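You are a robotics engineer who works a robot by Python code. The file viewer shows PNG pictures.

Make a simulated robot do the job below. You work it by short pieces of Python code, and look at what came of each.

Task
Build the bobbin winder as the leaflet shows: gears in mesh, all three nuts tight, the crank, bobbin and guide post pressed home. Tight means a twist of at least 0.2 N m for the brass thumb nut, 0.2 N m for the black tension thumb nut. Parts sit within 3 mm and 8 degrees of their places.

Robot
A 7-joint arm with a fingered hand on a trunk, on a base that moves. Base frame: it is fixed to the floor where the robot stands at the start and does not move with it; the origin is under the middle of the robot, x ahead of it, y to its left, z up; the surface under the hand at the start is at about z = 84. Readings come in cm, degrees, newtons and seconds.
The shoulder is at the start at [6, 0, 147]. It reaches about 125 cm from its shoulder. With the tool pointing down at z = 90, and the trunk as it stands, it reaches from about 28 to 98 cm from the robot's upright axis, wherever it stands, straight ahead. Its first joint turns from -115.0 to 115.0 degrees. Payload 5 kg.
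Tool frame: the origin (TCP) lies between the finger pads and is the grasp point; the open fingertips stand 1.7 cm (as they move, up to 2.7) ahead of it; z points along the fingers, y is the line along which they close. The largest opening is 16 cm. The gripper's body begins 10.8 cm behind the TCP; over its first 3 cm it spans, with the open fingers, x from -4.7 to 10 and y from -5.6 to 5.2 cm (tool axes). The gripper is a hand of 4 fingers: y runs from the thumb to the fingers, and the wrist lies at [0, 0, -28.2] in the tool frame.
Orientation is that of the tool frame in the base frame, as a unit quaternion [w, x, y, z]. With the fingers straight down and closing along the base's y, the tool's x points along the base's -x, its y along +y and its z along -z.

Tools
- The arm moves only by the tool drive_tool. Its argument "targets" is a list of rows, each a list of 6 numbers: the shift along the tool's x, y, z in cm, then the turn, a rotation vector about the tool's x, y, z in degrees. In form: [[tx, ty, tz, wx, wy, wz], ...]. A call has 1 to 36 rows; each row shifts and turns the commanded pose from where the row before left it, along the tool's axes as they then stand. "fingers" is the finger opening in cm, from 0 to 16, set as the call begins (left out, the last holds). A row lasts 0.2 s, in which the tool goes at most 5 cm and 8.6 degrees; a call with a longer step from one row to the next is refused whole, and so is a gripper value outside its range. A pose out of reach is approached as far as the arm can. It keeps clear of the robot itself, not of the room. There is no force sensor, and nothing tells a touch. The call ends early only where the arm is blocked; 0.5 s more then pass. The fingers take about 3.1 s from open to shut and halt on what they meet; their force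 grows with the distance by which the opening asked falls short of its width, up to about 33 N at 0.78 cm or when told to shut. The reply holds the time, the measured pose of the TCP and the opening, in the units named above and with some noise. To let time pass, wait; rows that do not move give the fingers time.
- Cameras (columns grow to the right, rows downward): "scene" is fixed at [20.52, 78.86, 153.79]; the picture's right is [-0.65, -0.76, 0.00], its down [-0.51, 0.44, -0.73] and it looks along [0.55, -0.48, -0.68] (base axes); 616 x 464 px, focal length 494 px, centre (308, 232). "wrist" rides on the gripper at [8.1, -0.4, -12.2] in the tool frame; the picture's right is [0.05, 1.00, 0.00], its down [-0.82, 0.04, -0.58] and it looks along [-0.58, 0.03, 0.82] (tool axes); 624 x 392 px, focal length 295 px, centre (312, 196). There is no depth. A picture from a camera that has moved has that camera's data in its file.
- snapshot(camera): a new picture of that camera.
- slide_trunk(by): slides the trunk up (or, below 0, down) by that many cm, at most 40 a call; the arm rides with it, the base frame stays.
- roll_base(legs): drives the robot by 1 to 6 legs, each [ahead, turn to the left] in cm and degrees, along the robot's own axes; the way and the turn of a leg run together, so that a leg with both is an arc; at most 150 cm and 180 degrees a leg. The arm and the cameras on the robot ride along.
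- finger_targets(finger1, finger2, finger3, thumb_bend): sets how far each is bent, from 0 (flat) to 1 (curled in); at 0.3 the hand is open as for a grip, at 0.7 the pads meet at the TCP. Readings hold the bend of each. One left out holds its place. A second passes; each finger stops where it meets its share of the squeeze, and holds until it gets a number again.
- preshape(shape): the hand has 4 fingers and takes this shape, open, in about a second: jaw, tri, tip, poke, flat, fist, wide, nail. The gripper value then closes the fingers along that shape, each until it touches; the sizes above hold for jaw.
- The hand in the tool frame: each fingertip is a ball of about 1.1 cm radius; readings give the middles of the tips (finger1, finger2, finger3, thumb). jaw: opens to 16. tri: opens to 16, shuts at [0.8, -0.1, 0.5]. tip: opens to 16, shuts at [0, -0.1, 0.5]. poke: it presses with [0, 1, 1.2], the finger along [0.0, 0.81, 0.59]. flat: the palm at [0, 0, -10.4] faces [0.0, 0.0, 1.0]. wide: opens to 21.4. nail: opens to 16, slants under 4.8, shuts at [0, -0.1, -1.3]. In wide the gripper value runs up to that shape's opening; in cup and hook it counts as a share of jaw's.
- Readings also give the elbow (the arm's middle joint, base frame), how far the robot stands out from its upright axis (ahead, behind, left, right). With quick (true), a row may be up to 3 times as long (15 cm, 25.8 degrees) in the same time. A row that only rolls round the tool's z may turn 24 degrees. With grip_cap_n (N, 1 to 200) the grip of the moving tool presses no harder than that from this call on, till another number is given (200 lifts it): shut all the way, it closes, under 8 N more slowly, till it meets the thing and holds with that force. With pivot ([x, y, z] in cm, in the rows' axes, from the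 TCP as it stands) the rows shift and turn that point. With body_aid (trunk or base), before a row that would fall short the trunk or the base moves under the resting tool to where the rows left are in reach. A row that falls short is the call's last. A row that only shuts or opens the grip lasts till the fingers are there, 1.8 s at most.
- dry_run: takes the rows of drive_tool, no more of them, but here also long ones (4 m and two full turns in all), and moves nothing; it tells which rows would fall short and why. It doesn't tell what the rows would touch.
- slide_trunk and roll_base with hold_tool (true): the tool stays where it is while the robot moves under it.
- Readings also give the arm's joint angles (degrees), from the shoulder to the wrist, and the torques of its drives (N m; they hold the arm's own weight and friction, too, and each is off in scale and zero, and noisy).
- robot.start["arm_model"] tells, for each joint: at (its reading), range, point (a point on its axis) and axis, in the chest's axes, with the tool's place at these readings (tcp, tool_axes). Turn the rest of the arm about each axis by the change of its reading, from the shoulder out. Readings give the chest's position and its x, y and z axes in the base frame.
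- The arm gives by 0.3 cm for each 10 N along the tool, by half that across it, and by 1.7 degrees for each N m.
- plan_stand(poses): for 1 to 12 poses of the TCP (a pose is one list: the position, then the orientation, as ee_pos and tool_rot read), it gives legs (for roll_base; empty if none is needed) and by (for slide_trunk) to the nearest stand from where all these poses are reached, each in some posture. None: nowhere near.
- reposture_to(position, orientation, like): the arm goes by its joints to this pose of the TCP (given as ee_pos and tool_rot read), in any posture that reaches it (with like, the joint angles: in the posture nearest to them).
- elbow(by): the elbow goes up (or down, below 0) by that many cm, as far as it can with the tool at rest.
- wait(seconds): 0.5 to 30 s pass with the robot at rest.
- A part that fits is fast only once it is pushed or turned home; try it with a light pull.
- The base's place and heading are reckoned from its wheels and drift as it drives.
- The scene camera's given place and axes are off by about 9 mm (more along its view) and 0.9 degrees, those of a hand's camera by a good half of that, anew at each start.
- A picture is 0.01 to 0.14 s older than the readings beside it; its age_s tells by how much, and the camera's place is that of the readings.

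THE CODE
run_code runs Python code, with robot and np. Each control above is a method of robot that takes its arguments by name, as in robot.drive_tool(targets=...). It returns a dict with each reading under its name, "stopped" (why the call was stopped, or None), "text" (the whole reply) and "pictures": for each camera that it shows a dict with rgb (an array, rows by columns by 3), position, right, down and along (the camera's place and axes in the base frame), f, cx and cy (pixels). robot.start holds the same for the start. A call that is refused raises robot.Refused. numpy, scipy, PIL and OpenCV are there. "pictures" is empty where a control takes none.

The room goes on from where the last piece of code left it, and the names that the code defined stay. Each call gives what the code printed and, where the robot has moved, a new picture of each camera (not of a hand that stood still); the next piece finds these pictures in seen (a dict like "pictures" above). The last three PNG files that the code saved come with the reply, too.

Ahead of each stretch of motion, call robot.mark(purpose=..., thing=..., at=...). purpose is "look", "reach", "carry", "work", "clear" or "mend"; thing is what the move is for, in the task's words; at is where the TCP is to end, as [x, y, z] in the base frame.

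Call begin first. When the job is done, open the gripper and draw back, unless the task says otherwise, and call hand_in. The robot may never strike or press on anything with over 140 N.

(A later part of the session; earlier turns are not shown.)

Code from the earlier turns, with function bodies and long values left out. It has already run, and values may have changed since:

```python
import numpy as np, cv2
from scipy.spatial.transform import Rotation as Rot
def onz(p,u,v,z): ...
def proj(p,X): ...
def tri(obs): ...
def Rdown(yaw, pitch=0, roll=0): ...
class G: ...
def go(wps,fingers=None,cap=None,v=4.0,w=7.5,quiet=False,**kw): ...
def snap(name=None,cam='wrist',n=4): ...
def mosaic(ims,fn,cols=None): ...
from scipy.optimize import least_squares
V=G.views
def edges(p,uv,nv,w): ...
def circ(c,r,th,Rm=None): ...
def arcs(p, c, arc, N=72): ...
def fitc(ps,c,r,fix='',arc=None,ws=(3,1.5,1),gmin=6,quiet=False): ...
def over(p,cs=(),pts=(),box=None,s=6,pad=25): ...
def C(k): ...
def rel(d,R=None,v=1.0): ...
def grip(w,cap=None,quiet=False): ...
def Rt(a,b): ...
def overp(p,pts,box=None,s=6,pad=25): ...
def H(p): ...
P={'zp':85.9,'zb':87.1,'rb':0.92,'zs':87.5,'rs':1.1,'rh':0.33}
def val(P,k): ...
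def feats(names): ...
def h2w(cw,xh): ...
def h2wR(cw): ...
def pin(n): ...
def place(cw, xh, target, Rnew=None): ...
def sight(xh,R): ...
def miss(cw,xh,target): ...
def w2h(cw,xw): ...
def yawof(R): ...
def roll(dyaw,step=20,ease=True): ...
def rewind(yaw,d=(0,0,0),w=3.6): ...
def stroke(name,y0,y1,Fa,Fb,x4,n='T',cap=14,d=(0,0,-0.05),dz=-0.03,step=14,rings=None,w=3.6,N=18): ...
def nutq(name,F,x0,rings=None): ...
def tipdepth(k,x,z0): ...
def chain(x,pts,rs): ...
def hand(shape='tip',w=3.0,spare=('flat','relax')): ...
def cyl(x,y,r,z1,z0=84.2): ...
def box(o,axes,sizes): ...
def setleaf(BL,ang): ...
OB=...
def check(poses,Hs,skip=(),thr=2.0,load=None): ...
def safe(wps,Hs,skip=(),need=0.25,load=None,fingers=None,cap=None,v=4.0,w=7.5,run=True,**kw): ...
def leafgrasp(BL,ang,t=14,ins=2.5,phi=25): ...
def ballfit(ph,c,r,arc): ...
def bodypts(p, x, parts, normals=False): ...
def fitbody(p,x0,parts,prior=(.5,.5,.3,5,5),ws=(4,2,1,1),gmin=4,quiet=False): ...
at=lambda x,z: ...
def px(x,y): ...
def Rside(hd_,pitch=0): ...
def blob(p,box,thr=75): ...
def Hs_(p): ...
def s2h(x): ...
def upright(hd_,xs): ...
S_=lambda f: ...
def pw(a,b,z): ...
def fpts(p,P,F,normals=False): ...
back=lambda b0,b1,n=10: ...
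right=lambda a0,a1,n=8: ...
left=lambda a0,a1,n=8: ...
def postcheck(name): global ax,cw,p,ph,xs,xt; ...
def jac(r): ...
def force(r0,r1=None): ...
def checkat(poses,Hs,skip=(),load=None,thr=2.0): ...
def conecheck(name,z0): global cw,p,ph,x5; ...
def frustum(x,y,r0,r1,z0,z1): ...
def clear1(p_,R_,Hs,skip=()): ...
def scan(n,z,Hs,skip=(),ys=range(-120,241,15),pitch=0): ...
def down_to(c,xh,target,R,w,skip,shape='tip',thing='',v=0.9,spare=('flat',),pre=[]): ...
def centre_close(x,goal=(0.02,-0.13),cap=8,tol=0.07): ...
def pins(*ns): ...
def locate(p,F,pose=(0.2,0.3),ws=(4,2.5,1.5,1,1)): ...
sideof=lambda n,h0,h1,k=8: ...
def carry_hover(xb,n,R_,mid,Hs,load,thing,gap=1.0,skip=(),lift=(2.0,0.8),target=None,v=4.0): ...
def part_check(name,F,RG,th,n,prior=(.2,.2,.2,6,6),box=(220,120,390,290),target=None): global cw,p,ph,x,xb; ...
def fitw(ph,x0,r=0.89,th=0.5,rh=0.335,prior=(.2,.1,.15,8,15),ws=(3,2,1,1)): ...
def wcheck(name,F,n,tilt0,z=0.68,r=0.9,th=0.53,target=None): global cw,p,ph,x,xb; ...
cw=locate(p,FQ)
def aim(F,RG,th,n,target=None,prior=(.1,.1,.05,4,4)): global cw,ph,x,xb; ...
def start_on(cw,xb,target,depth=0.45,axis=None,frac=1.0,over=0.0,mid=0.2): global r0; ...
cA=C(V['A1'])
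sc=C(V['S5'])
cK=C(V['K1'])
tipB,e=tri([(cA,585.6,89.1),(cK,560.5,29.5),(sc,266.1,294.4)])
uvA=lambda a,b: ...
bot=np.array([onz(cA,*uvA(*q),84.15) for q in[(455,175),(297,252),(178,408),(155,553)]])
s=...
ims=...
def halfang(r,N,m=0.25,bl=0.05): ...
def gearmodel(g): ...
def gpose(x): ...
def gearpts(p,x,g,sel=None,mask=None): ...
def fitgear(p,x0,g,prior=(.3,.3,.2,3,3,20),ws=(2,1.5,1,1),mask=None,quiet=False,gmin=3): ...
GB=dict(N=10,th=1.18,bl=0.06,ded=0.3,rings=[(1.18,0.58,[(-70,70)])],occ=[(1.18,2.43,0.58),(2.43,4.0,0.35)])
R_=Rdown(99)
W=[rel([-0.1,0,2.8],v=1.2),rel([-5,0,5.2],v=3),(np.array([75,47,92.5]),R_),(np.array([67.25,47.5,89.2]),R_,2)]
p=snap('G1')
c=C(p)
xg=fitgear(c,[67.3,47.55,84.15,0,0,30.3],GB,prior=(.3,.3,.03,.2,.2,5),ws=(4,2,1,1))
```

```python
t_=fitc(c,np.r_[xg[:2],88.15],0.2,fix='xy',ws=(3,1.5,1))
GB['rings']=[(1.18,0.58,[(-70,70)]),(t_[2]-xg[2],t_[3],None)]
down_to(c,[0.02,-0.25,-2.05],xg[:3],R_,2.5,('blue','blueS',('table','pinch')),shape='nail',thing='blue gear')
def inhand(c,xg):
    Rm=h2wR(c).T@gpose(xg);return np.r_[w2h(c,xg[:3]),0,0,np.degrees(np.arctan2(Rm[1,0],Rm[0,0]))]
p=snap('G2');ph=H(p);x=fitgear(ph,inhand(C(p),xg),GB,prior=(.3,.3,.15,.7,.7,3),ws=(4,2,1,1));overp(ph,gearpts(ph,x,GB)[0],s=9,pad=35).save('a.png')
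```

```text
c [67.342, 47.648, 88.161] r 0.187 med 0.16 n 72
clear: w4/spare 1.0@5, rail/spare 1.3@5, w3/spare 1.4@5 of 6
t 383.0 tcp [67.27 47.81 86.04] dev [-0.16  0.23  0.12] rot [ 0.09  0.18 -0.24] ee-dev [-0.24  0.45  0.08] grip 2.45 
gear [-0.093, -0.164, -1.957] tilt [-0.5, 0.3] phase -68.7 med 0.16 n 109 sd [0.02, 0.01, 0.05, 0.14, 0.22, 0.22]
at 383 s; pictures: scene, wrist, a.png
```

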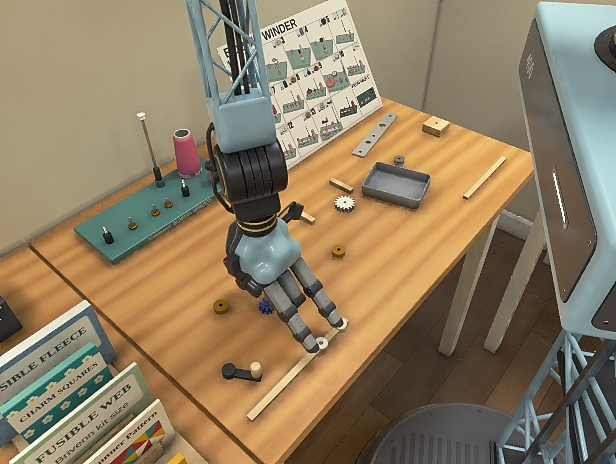

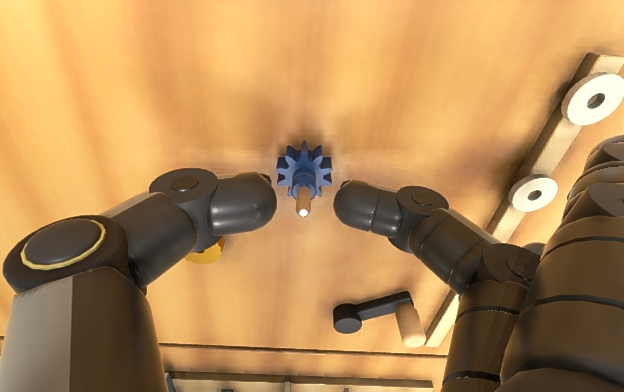

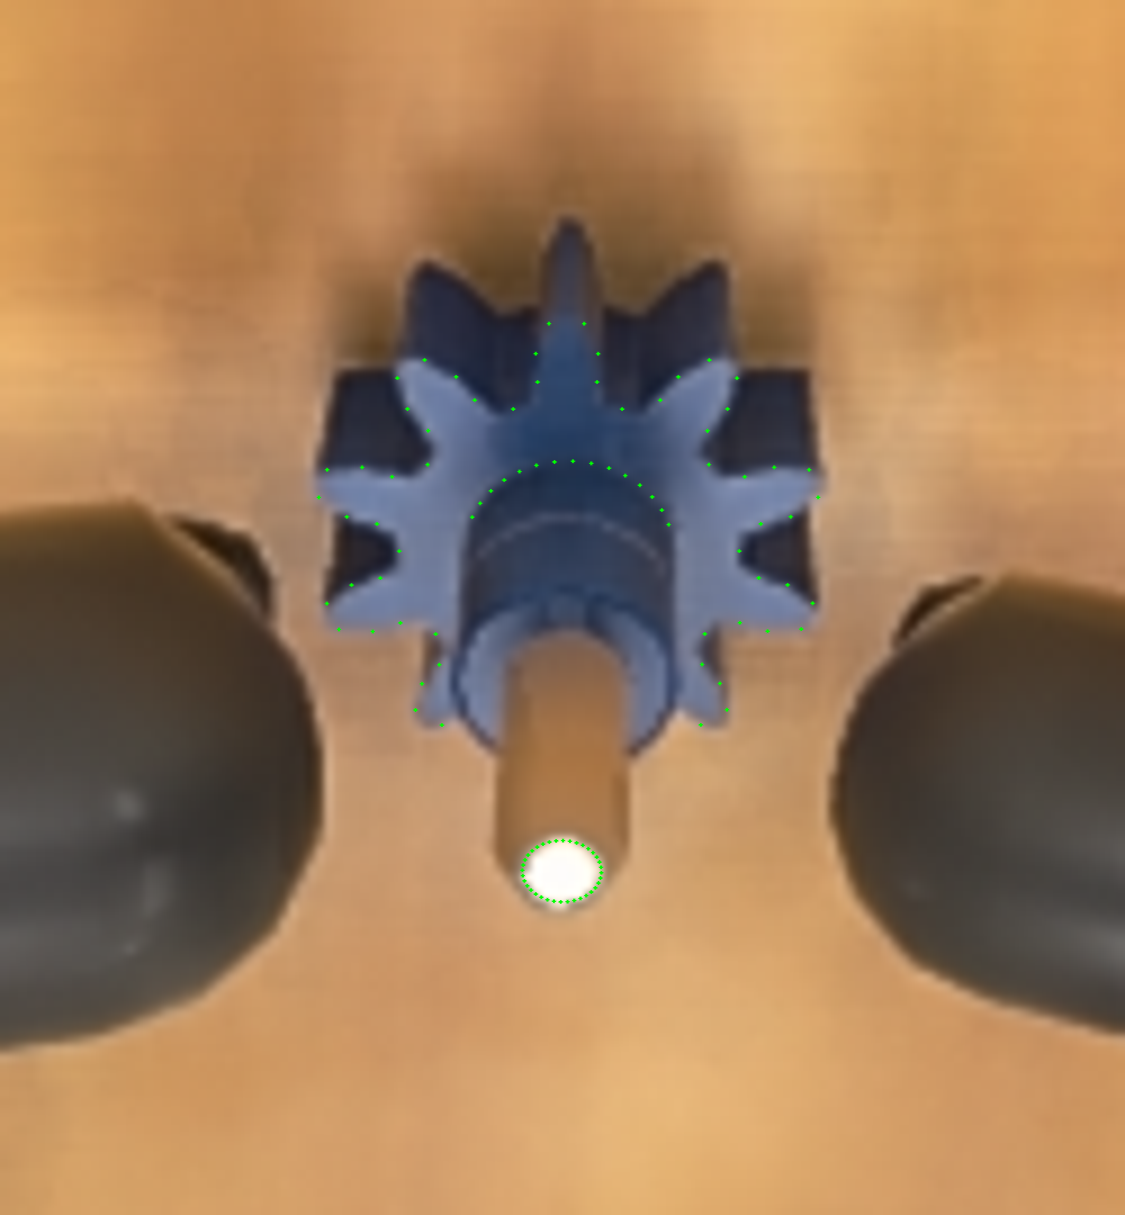

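```python
centre_close(x,goal=(-0.01,-0.2),cap=6,tol=0.05)
p=snap('G3');ph=H(p)
fing=lambda uv:(uv[:,1]<176)|(np.abs(uv[:,0]-302)<np.interp(uv[:,1],[176,186,196],[24,14,7]))
x=fitgear(ph,x+[0.08,-0.08,0,0,0,0],GB,prior=(.3,.3,.1,3,3,10),ws=(3,2,1,1),mask=fing);overp(ph,gearpts(ph,x,GB,mask=fing)[0],s=9,pad=35).save('a.png')
```

```text
t 385.8 tcp [67.17 47.73 86.12] dev [-0.23  0.24  0.21] rot [ 0.    0.11 -0.24] ee-dev [-0.38  0.27  0.21] grip 0.37 
tips [0.01, 1.14, -1.03] [0.01, -1.66, -1.41]
gear [0.031, -0.272, -2.018] tilt [-1.0, 0.3] phase -67.0 med 0.16 n 87 sd [0.03, 0.01, 0.06, 0.2, 0.36, 0.42]
at 386 s; pictures: scene, wrist, a.png
```

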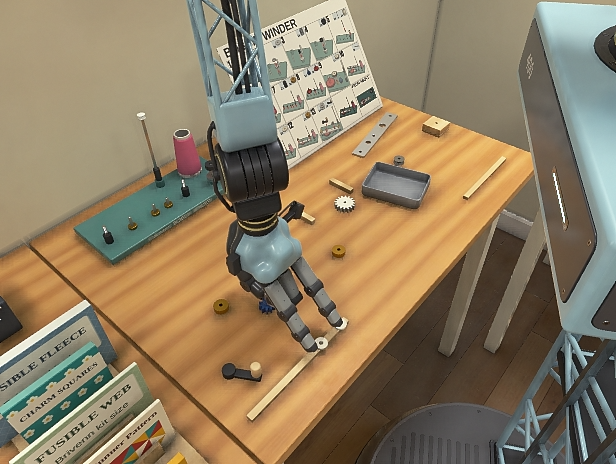

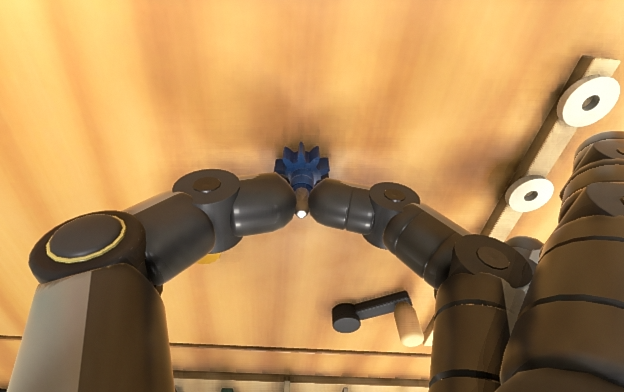

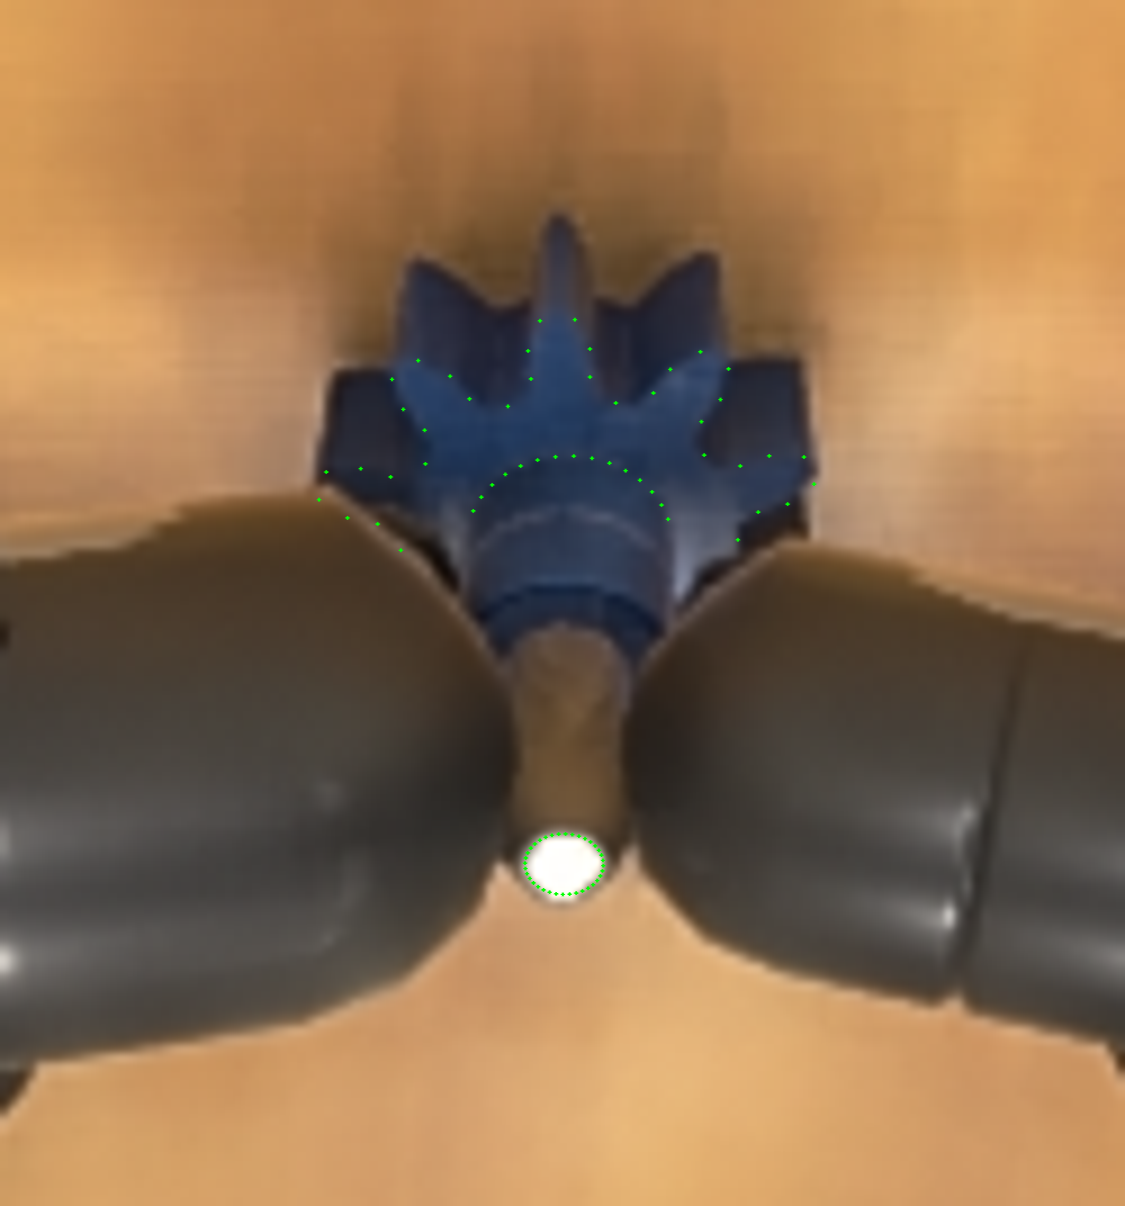

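```python
OB.pop('blue');OB.pop('blueS')
xb=x[:3].copy();G.pdev=np.array([-0.28,-0.05,0.12]);R_=Rdown(99)
LB=[(1.0*np.cos(t),-0.27+1.0*np.sin(t),1.5,0.5) for t in np.arange(8)*np.pi/4]
carry_hover(xb,'PB',R_,lambda h:[rel([2,0,6],v=2),(np.array([80,47,94.]),R_),(h+[-5,-0.8,2.2],R_),(h-1.3*sight(xb,R_),R_,2)],hand('nail',0.8),LB,'blue gear',gap=0.6,lift=(2.4,0.8))
p=snap('G4')
FGB=feats(['PW.tip','PR.tip','SL.tip','SL.upper','SR.tip'])+[back(5,8,6),left(-4,-1.5,6),left(1.5,4.5,6),('ring',('SRx','SRy'),'zp','rsp',[(-60,60)],36),('ring',('SKx','SKy'),'zp','rs',[(-70,70)],36)]
def gaim(F,g,n,mask,prior=(.15,.15,.05,2,2,5),show_=True):
    global cw,ph,x,xb
    cw=locate(p,F);ph=H(p);x=fitgear(ph,x,g,prior=prior,ws=(3,2,1,1),mask=mask);xb=x[:3].copy();miss(cw,xb,pin(n))
    Rw=h2wR(cw)@gpose(x);G.phase=np.degrees(np.arctan2(Rw[1,0],Rw[0,0]));print('foot',h2w(cw,xb)-pin(n),'axis',Rw[:,2].round(3).tolist(),'phase %.1f'%G.phase)
    overp(cw,np.r_[fpts(cw,P,F),[h2w(cw,q) for q in gearpts(ph,x,g,mask=mask)[0]]],box=(100,0,450,392),s=4).save('a.png')
gaim(FGB,GB,'PB',fing)
```

```text
clear: eyelet/body 0.4@16, PB/load 0.5@17, post2/pinch 0.6@15, w4/spare 0.7@0, rail/spare 0.9@0, post2/body 0.9@16, eyelet/pinch 1.1@15, w3/spare 1.2@0, PW/load 2.0@17, SR/load 2.0@15 of 18
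t 389.9 tcp [101.58  46.56  90.65] dev [0.09 0.07 0.11] rot [-0.23  0.1  -0.13] ee-dev [0.01 0.23 0.14] grip 0.29 
view [-0.212, -0.089, -0.058, 0.037, -0.089, -0.132] sd [0.02, 0.01, 0.02, 0.05, 0.07, 0.03]
gear [-0.017, -0.333, -2.024] tilt [-2.1, 0.6] phase -65.8 med 0.19 n 87 sd [0.02, 0.01, 0.04, 0.21, 0.3, 0.47]
gap 0.53 miss at meeting [ 0.27 -0.05] pdev [-0.08 -0.01  0.05]
foot [ 0.32 -0.35  0.53] axis [-0.037, 0.008, 0.999] phase 33.0
at 390 s; pictures: scene, wrist, a.png
```

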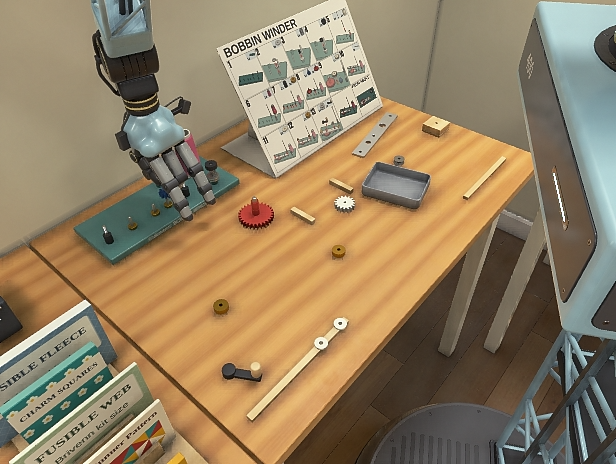

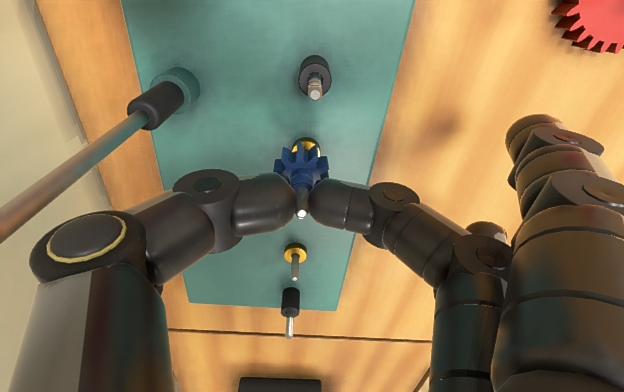

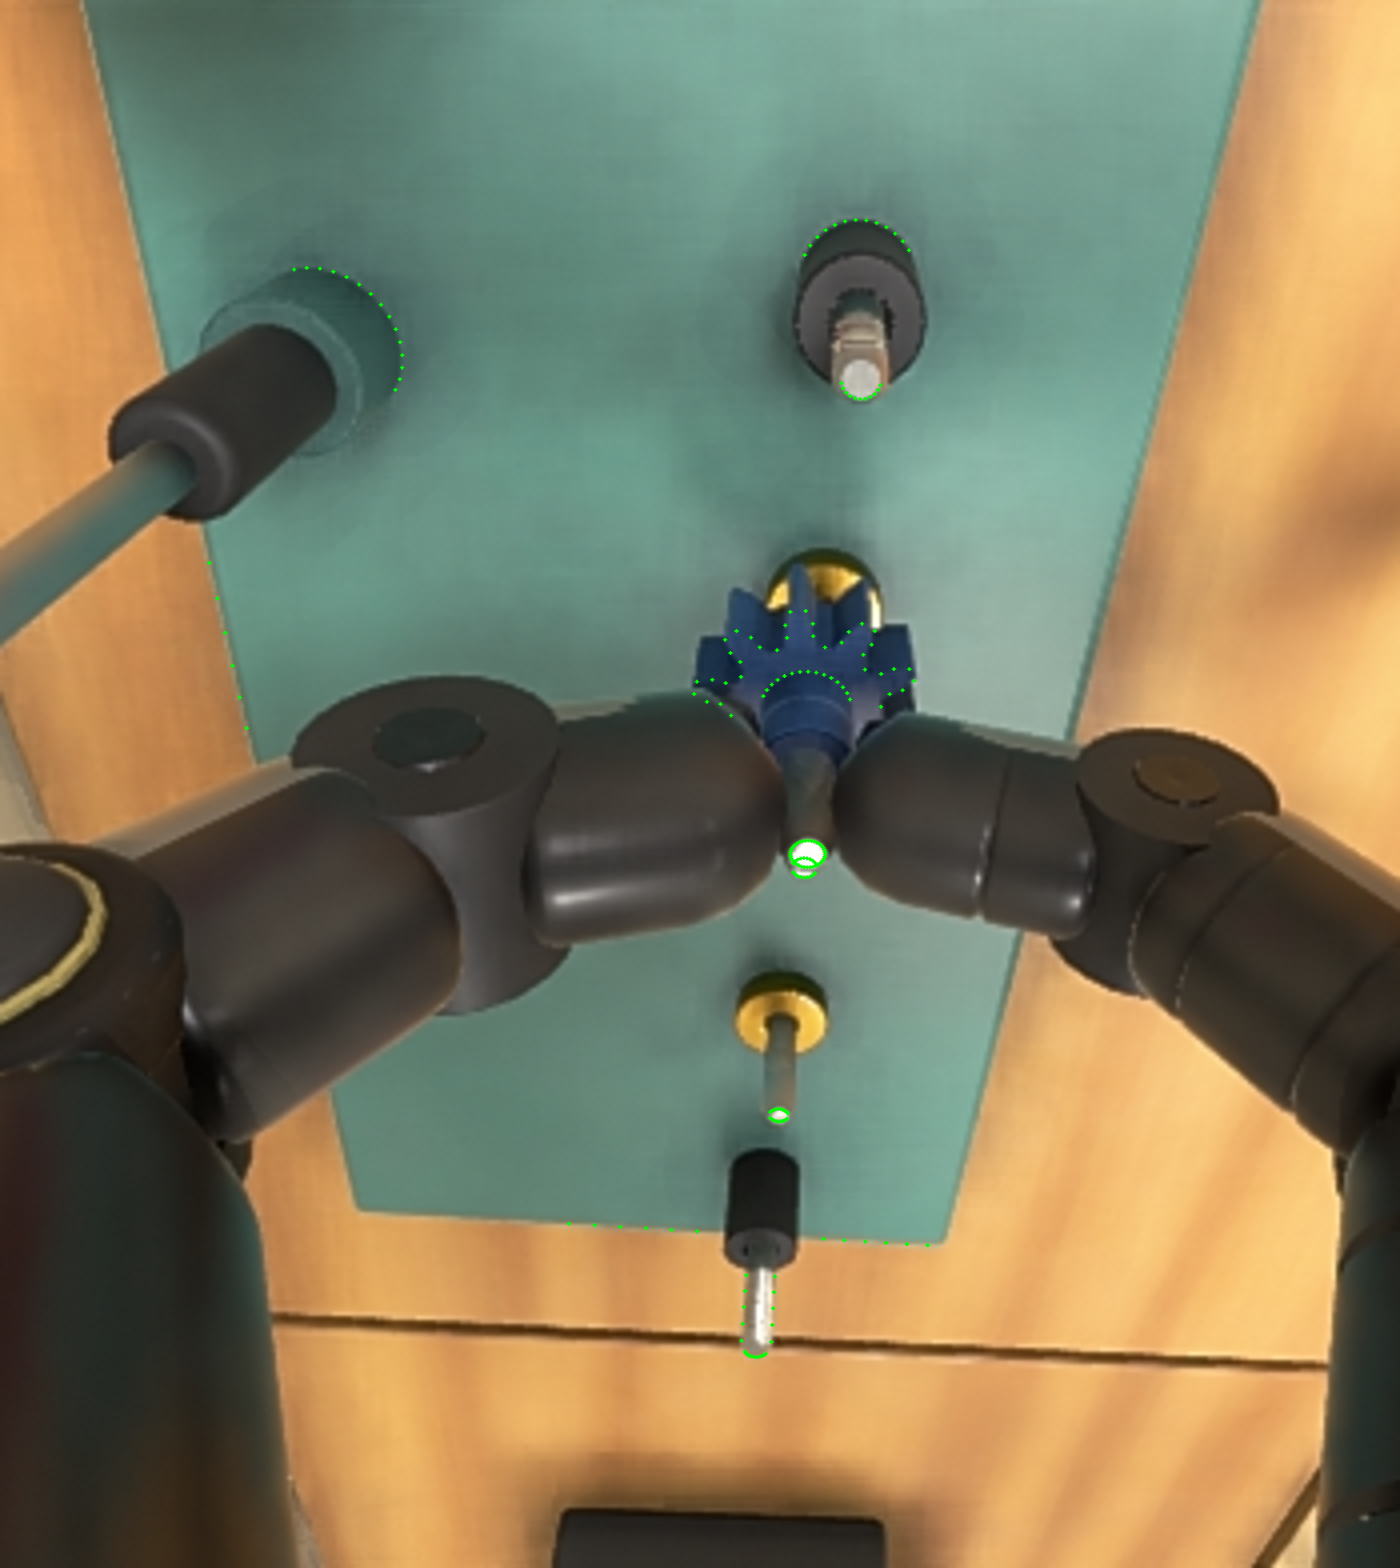

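```python
def near(cw,xb,target,gap=0.2,axis=None,frac=1.0,dyaw=0):
    Rn=G.R
    if axis is not None:
        aw=h2wR(cw)@axis;Rn=Rot.from_rotvec(frac*np.cross(aw,[0,0,1])).as_matrix()@G.R
    Rn=Rot.from_euler('z',dyaw,degrees=True).as_matrix()@Rn
    pn=place(cw,xb,np.array(target)-gap*sight(xb,Rn),Rn)[0];go([(pn,Rn,max(np.linalg.norm(pn-G.p)/2.9,0.02))],w=2.0)
near(cw,xb,pin('PB'),0.22,gpose(x)[:,2],0.25)
FGB=FGB[1:];p=snap('G5');gaim(FGB,GB,'PB',fing)
```

```text
t 391.2 tcp [101.06  46.72  90.19] dev [-0.14  0.02 -0.05] rot [ 0.09 -0.05 -0.23] ee-dev [-0.22  0.08 -0.06] grip 0.29 
view [-0.144, -0.14, 0.04, 0.021, -0.186, -0.066] sd [0.02, 0.01, 0.02, 0.06, 0.07, 0.03]
gear [-0.021, -0.324, -2.03] tilt [-1.9, 0.8] phase -65.2 med 0.21 n 87 sd [0.02, 0.01, 0.04, 0.22, 0.31, 0.51]
gap 0.15 miss at meeting [-0.15 -0.14] pdev [-0.24 -0.12 -0.01]
foot [-0.14 -0.23  0.15] axis [-0.031, 0.005, 1.0] phase 33.5
at 391 s; pictures: scene, wrist, a.png
```

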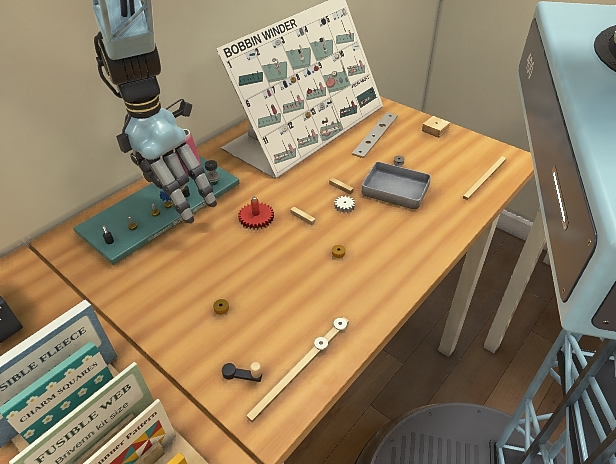

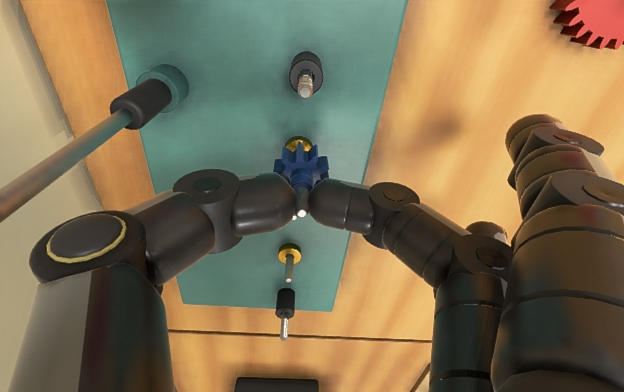

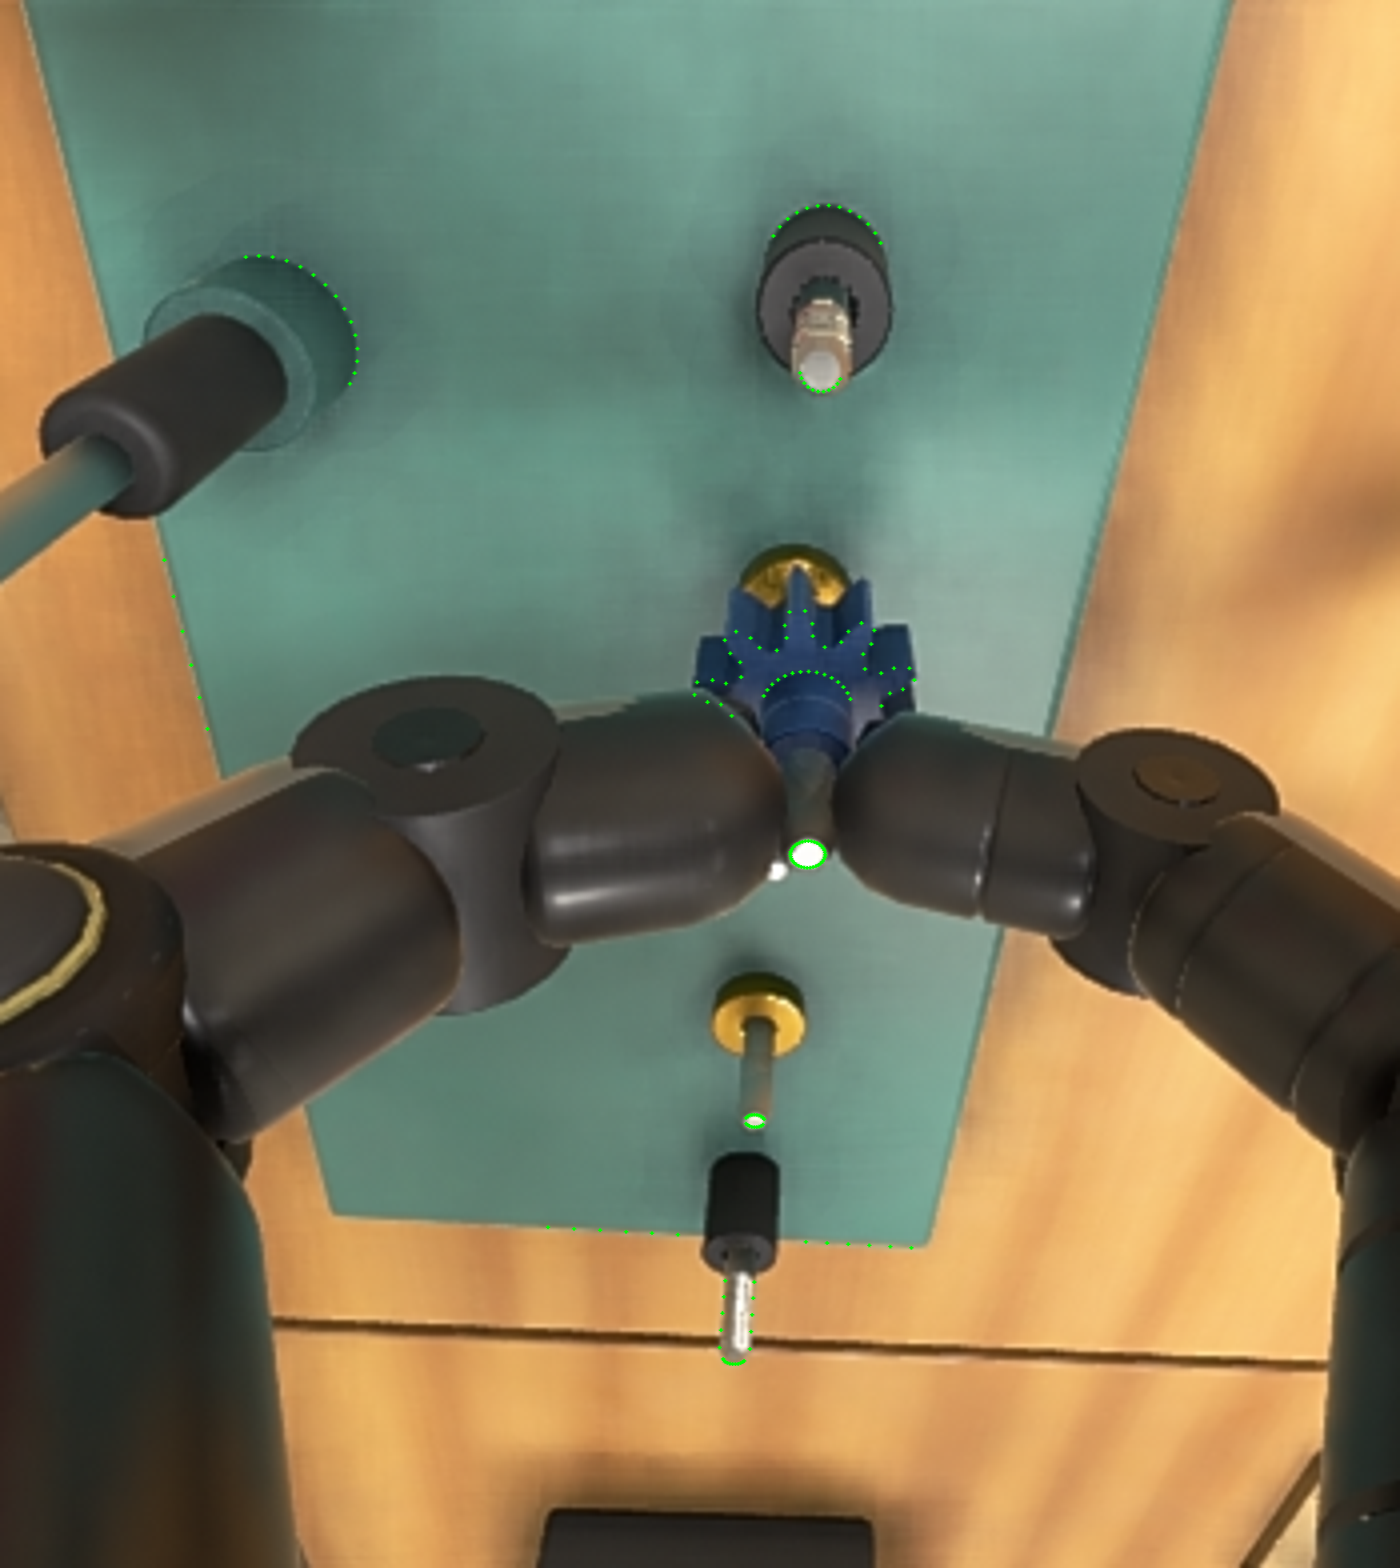

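```python
r0=G.last
go([rel([0.13,0.2,-0.05],v=0.1),rel([0.13,0.2,-0.55],v=0.17)]);print(force(r0))
p=snap('G6');gaim(FGB,GB,'PB',fing,prior=(.2,.2,.1,4,4,5))
```

```text
t 392.9 tcp [101.17  46.82  89.73] dev [-0.17 -0.09  0.04] rot [ 0.08 -0.17 -0.23] ee-dev [-0.28  0.01  0.16] grip 0.29 
[-0.4 -0.1  2.2]
view [-0.114, 0.007, 0.072, -0.071, -0.042, -0.073] sd [0.02, 0.01, 0.02, 0.05, 0.08, 0.03]
gear [-0.053, -0.331, -2.019] tilt [-2.1, 1.5] phase -64.8 med 0.17 n 88 sd [0.03, 0.01, 0.06, 0.21, 0.39, 0.49]
gap -0.28 miss at meeting [ 0.01 -0.19] pdev [-0.26 -0.09  0.1 ]
foot [-0.02 -0.04 -0.28] axis [-0.034, 0.018, 0.999] phase 34.0
at 393 s; pictures: scene, wrist, a.png
```

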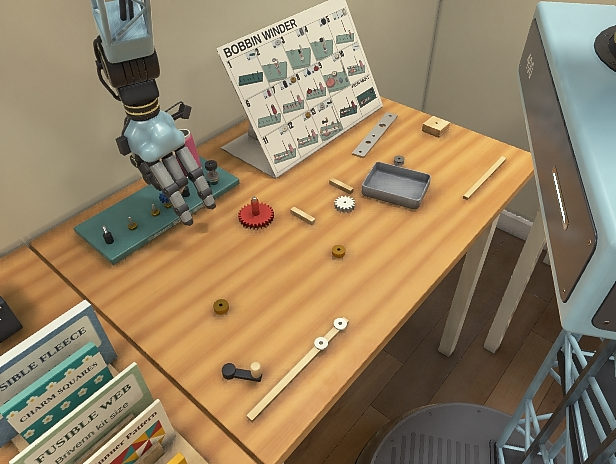

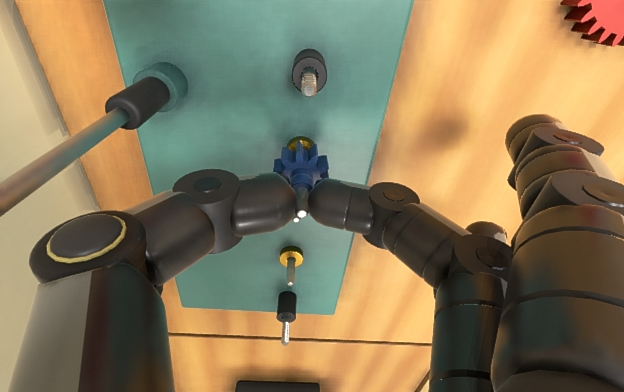

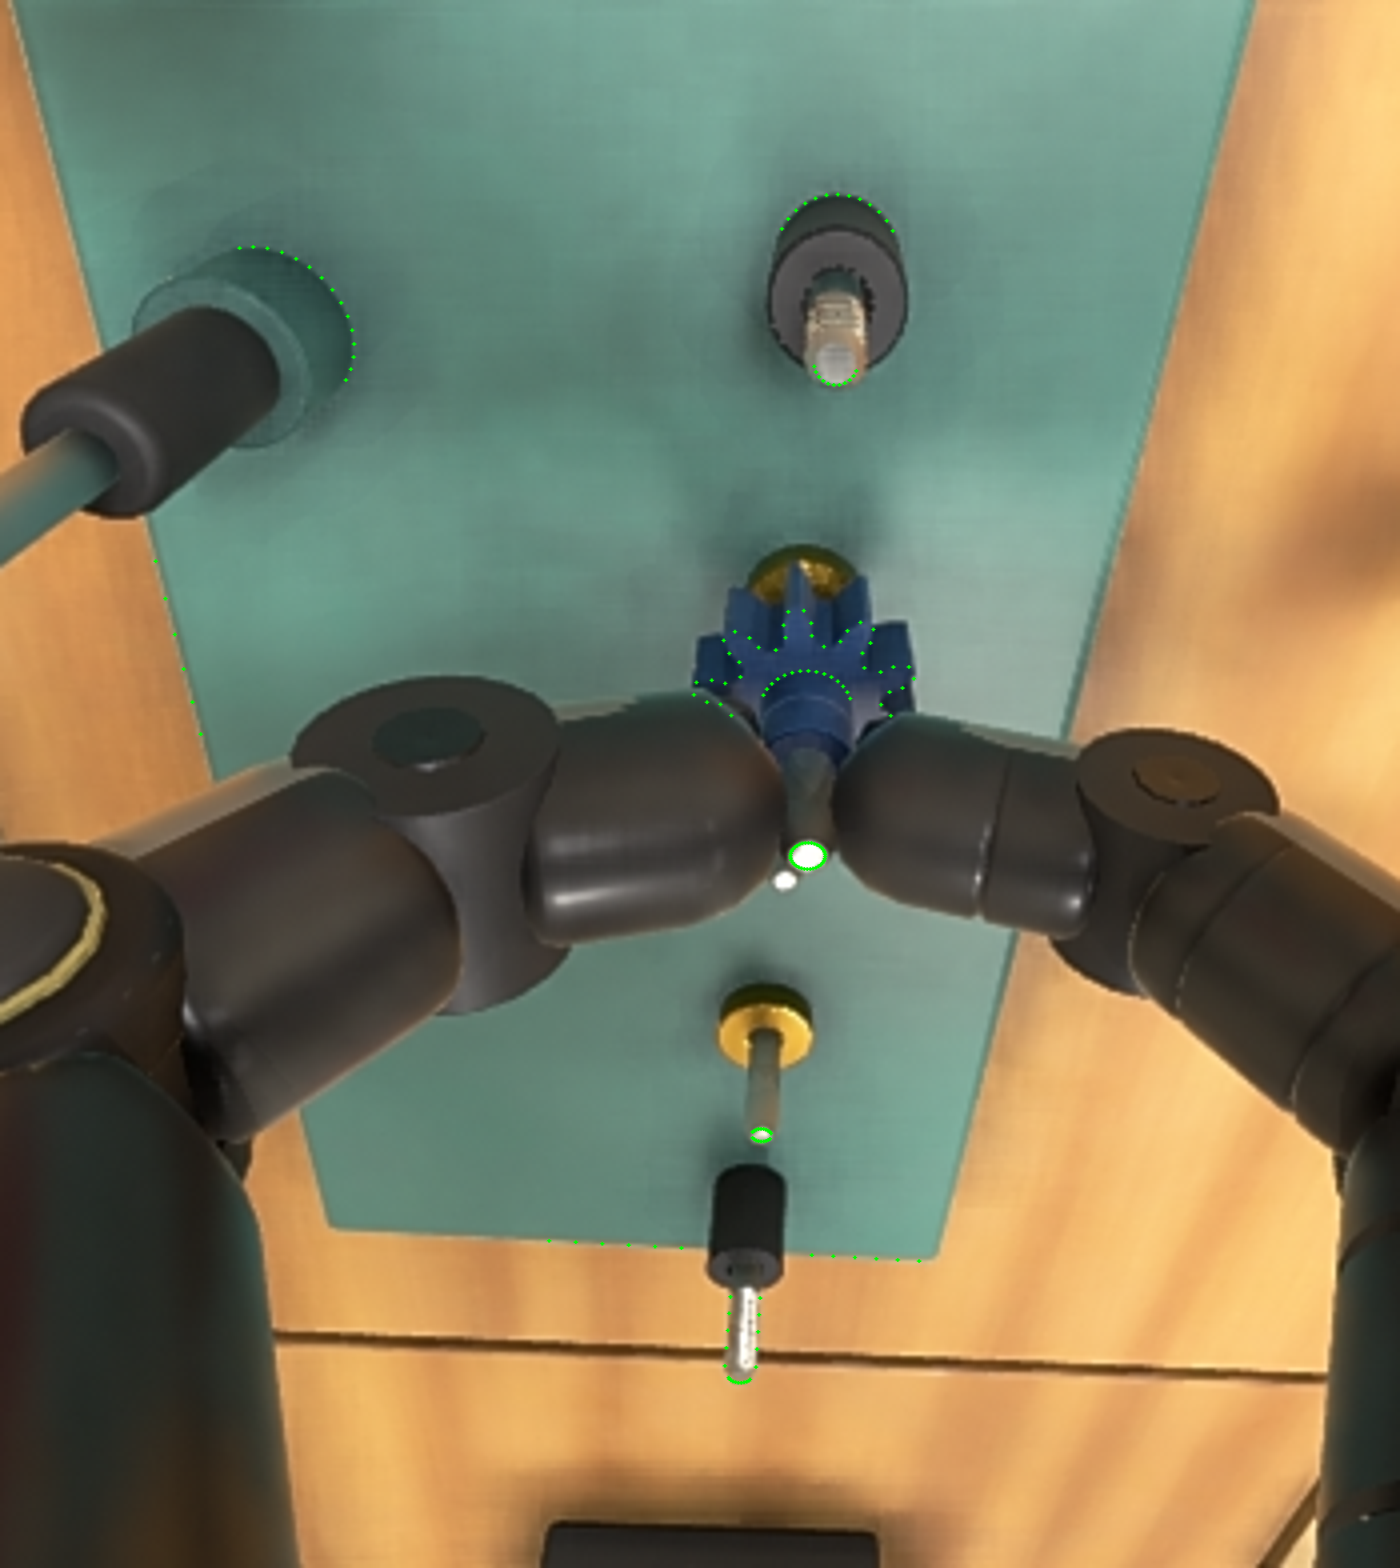

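```python
go([rel([0.06,0.0,-1.36],v=0.35)]);print(force(r0))
p=snap('G7');gaim(FGB,GB,'PB',fing,prior=(.2,.2,.1,4,4,5));print('foot above plate',h2w(cw,xb)[2]-P['zp'])
```

```text
t 394.5 tcp [101.15  47.01  88.58] dev [-0.25  0.1   0.26] rot [-0.03 -0.15 -0.23] ee-dev [-0.18  0.06  0.11] grip 0.27 
[-1.2  1.5 -1.2]
view [-0.066, -0.137, -0.095, 0.075, -0.128, -0.107] sd [0.02, 0.01, 0.02, 0.05, 0.08, 0.03]
gear [-0.058, -0.314, -2.023] tilt [-1.2, 2.3] phase -62.7 med 0.18 n 87 sd [0.03, 0.01, 0.06, 0.21, 0.39, 0.43]
gap -1.57 miss at meeting [ 0.16 -0.86] pdev [-0.28 -0.02  0.17]
foot [ 0.01  0.03 -1.57] axis [-0.022, 0.034, 0.999] phase 35.9
foot above plate 0.5585873448246446
at 395 s; pictures: scene, wrist, a.png
```

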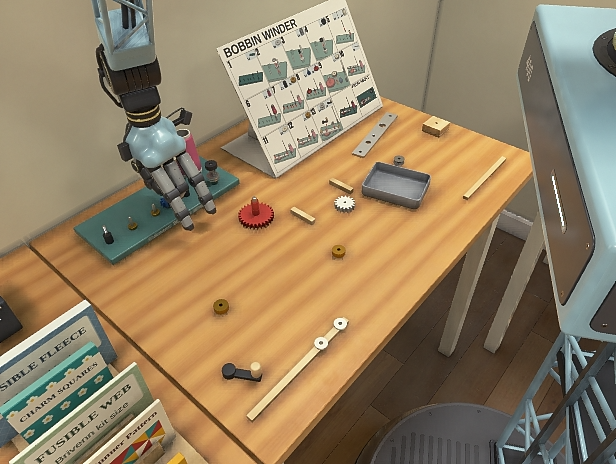

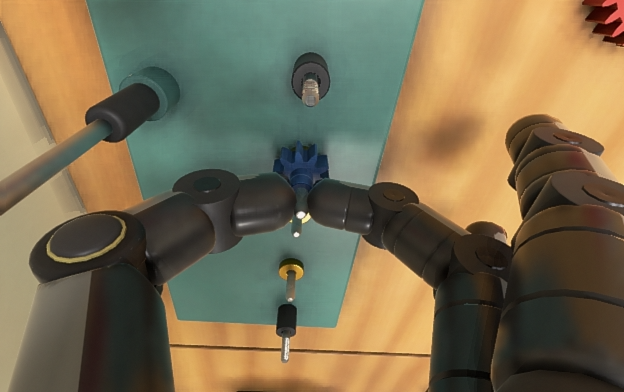

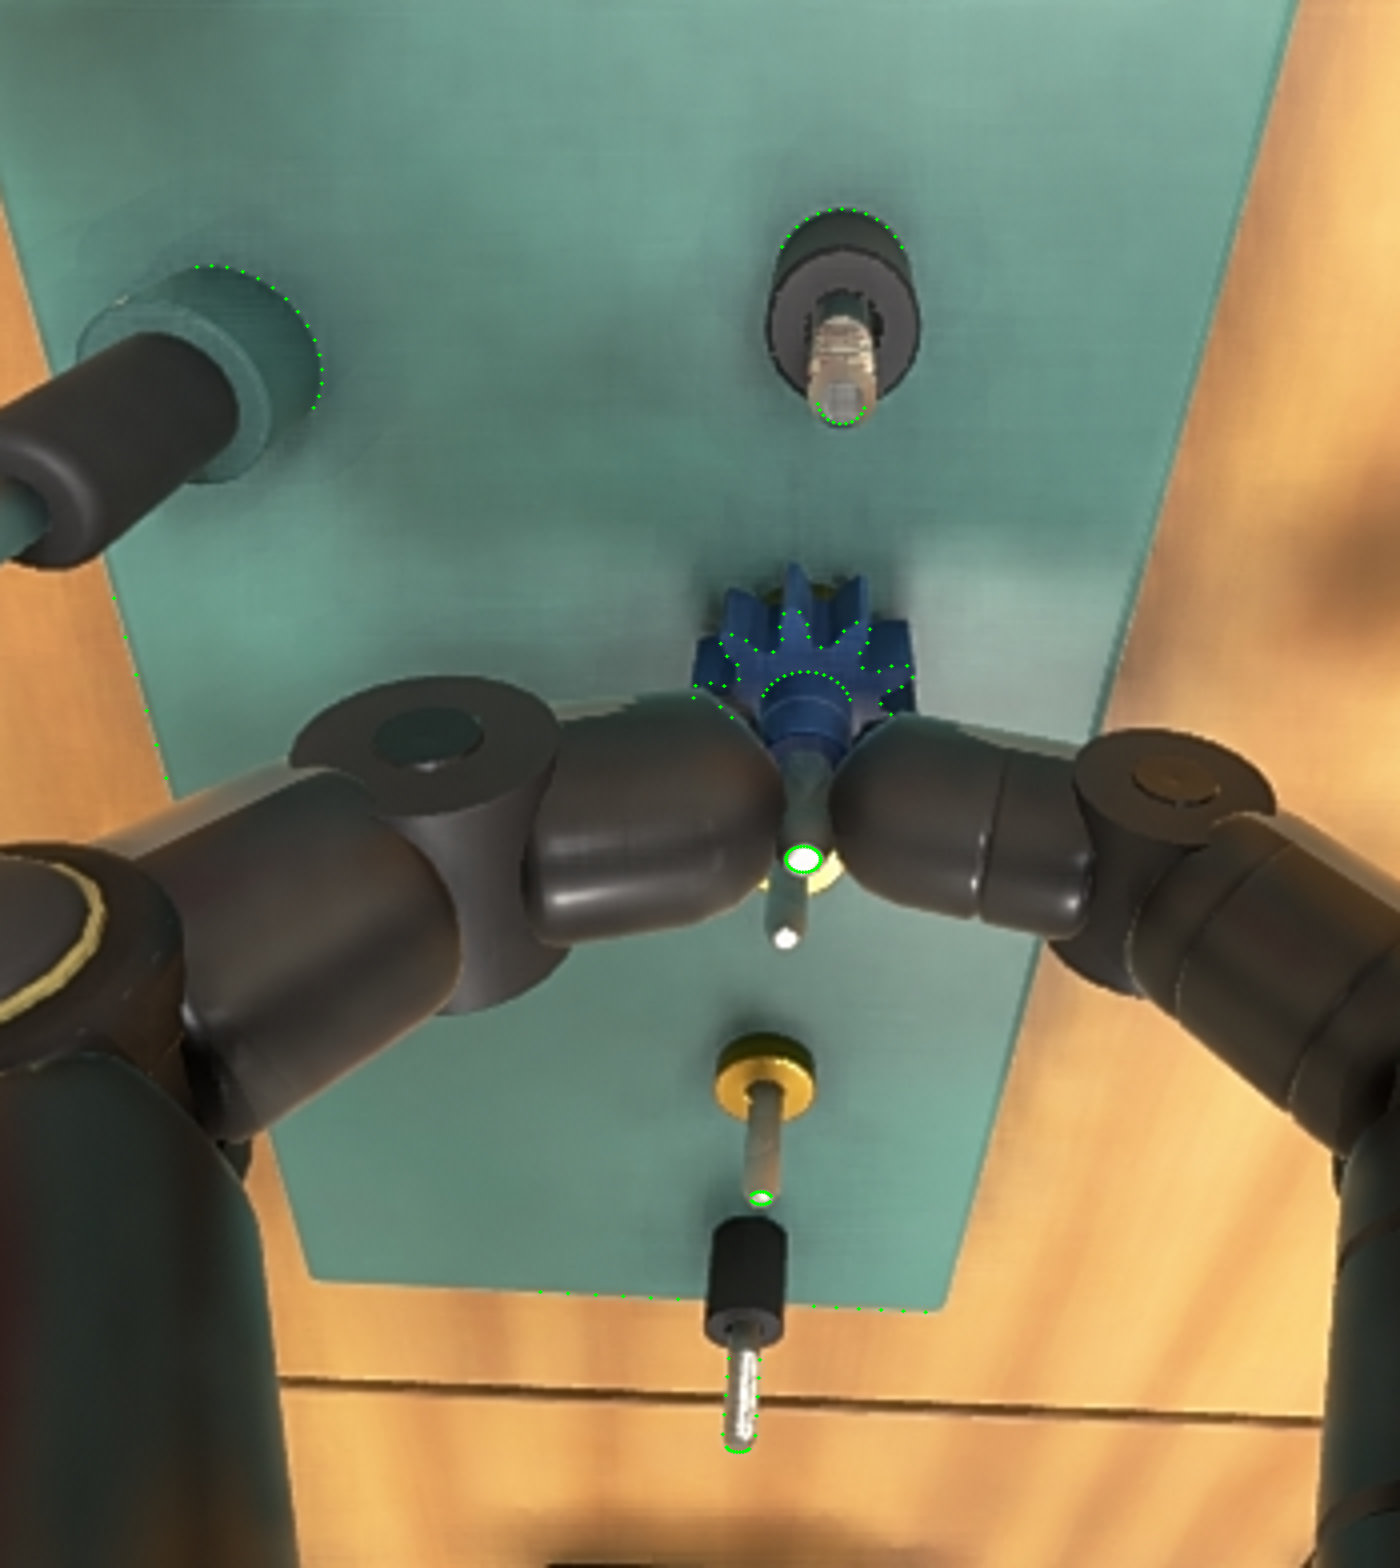

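```python
robot.mark(purpose='clear',thing='blue gear',at=(G.p+[0,0,3]).round(1).tolist())
grip(2.3)
p=snap('G8');cw=locate(p,FGB);zw=P['zp']+0.57
xB=fitgear(cw,np.r_[pin('PB')[:2],zw,0,0,G.phase],GB,prior=(.05,.05,.05,2,2,8),ws=(3,2,1,1));overp(cw,gearpts(cw,xB,GB)[0],s=8,pad=25).save('b.png')
OB['blueG']=cyl(*pin('PB')[:2],1.5,87.7);OB['blueS']=cyl(*pin('PB')[:2],0.58,90.5)
best=[]
for N in(26,28,30):
  for ph0 in np.arange(0,360/N,3.0):
    g=dict(N=N,th=1.18,bl=0.06,ded=0.3,rings=[],occ=[(1.18,4.3,0.8)],nf=2)
    y=fitgear(cA,[87.5,34.45,84.17,0,0,ph0],g,prior=(.2,.2,.01,.1,.1,3),ws=(2,1.5,1),quiet=True);best.append((G.gq,N,y))
best.sort(key=lambda t:t[0]);[print(round(b[0],2),b[1],b[2]) for b in best[:4]]
xR=best[0][2];g=dict(g,N=best[0][1]);overp(cA,gearpts(cA,xR,g)[0],s=11,pad=30).save('a.png')
```

```text
t 396.3 tcp [101.05  46.99  88.46] dev [-0.35  0.08  0.13] rot [ 0.13 -0.09 -0.06] ee-dev [-0.23  0.22  0.13] grip 2.22 
tips [-0.02, 2.14, -1.18] [0.07, -2.54, -1.41]
view [-0.102, -0.058, -0.083, 0.088, -0.393, -0.288] sd [0.02, 0.01, 0.02, 0.07, 0.09, 0.03]
gear [101.406, 46.854, 86.491] tilt [0.1, -0.6] phase 36.7 med 0.22 n 107 sd [0.01, 0.02, 0.03, 0.23, 0.17, 0.24]
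0.17 28 [87.37 34.41 84.17 -0.03  0.07  5.04]
0.17 28 [87.37 34.41 84.17 -0.02  0.07  5.05]
0.17 28 [87.37 34.41 84.17 -0.03  0.07  5.04]
0.36 30 [87.65 34.46 84.17  0.01  0.03  5.41]
at 396 s; pictures: scene, wrist, b.png, a.png
```

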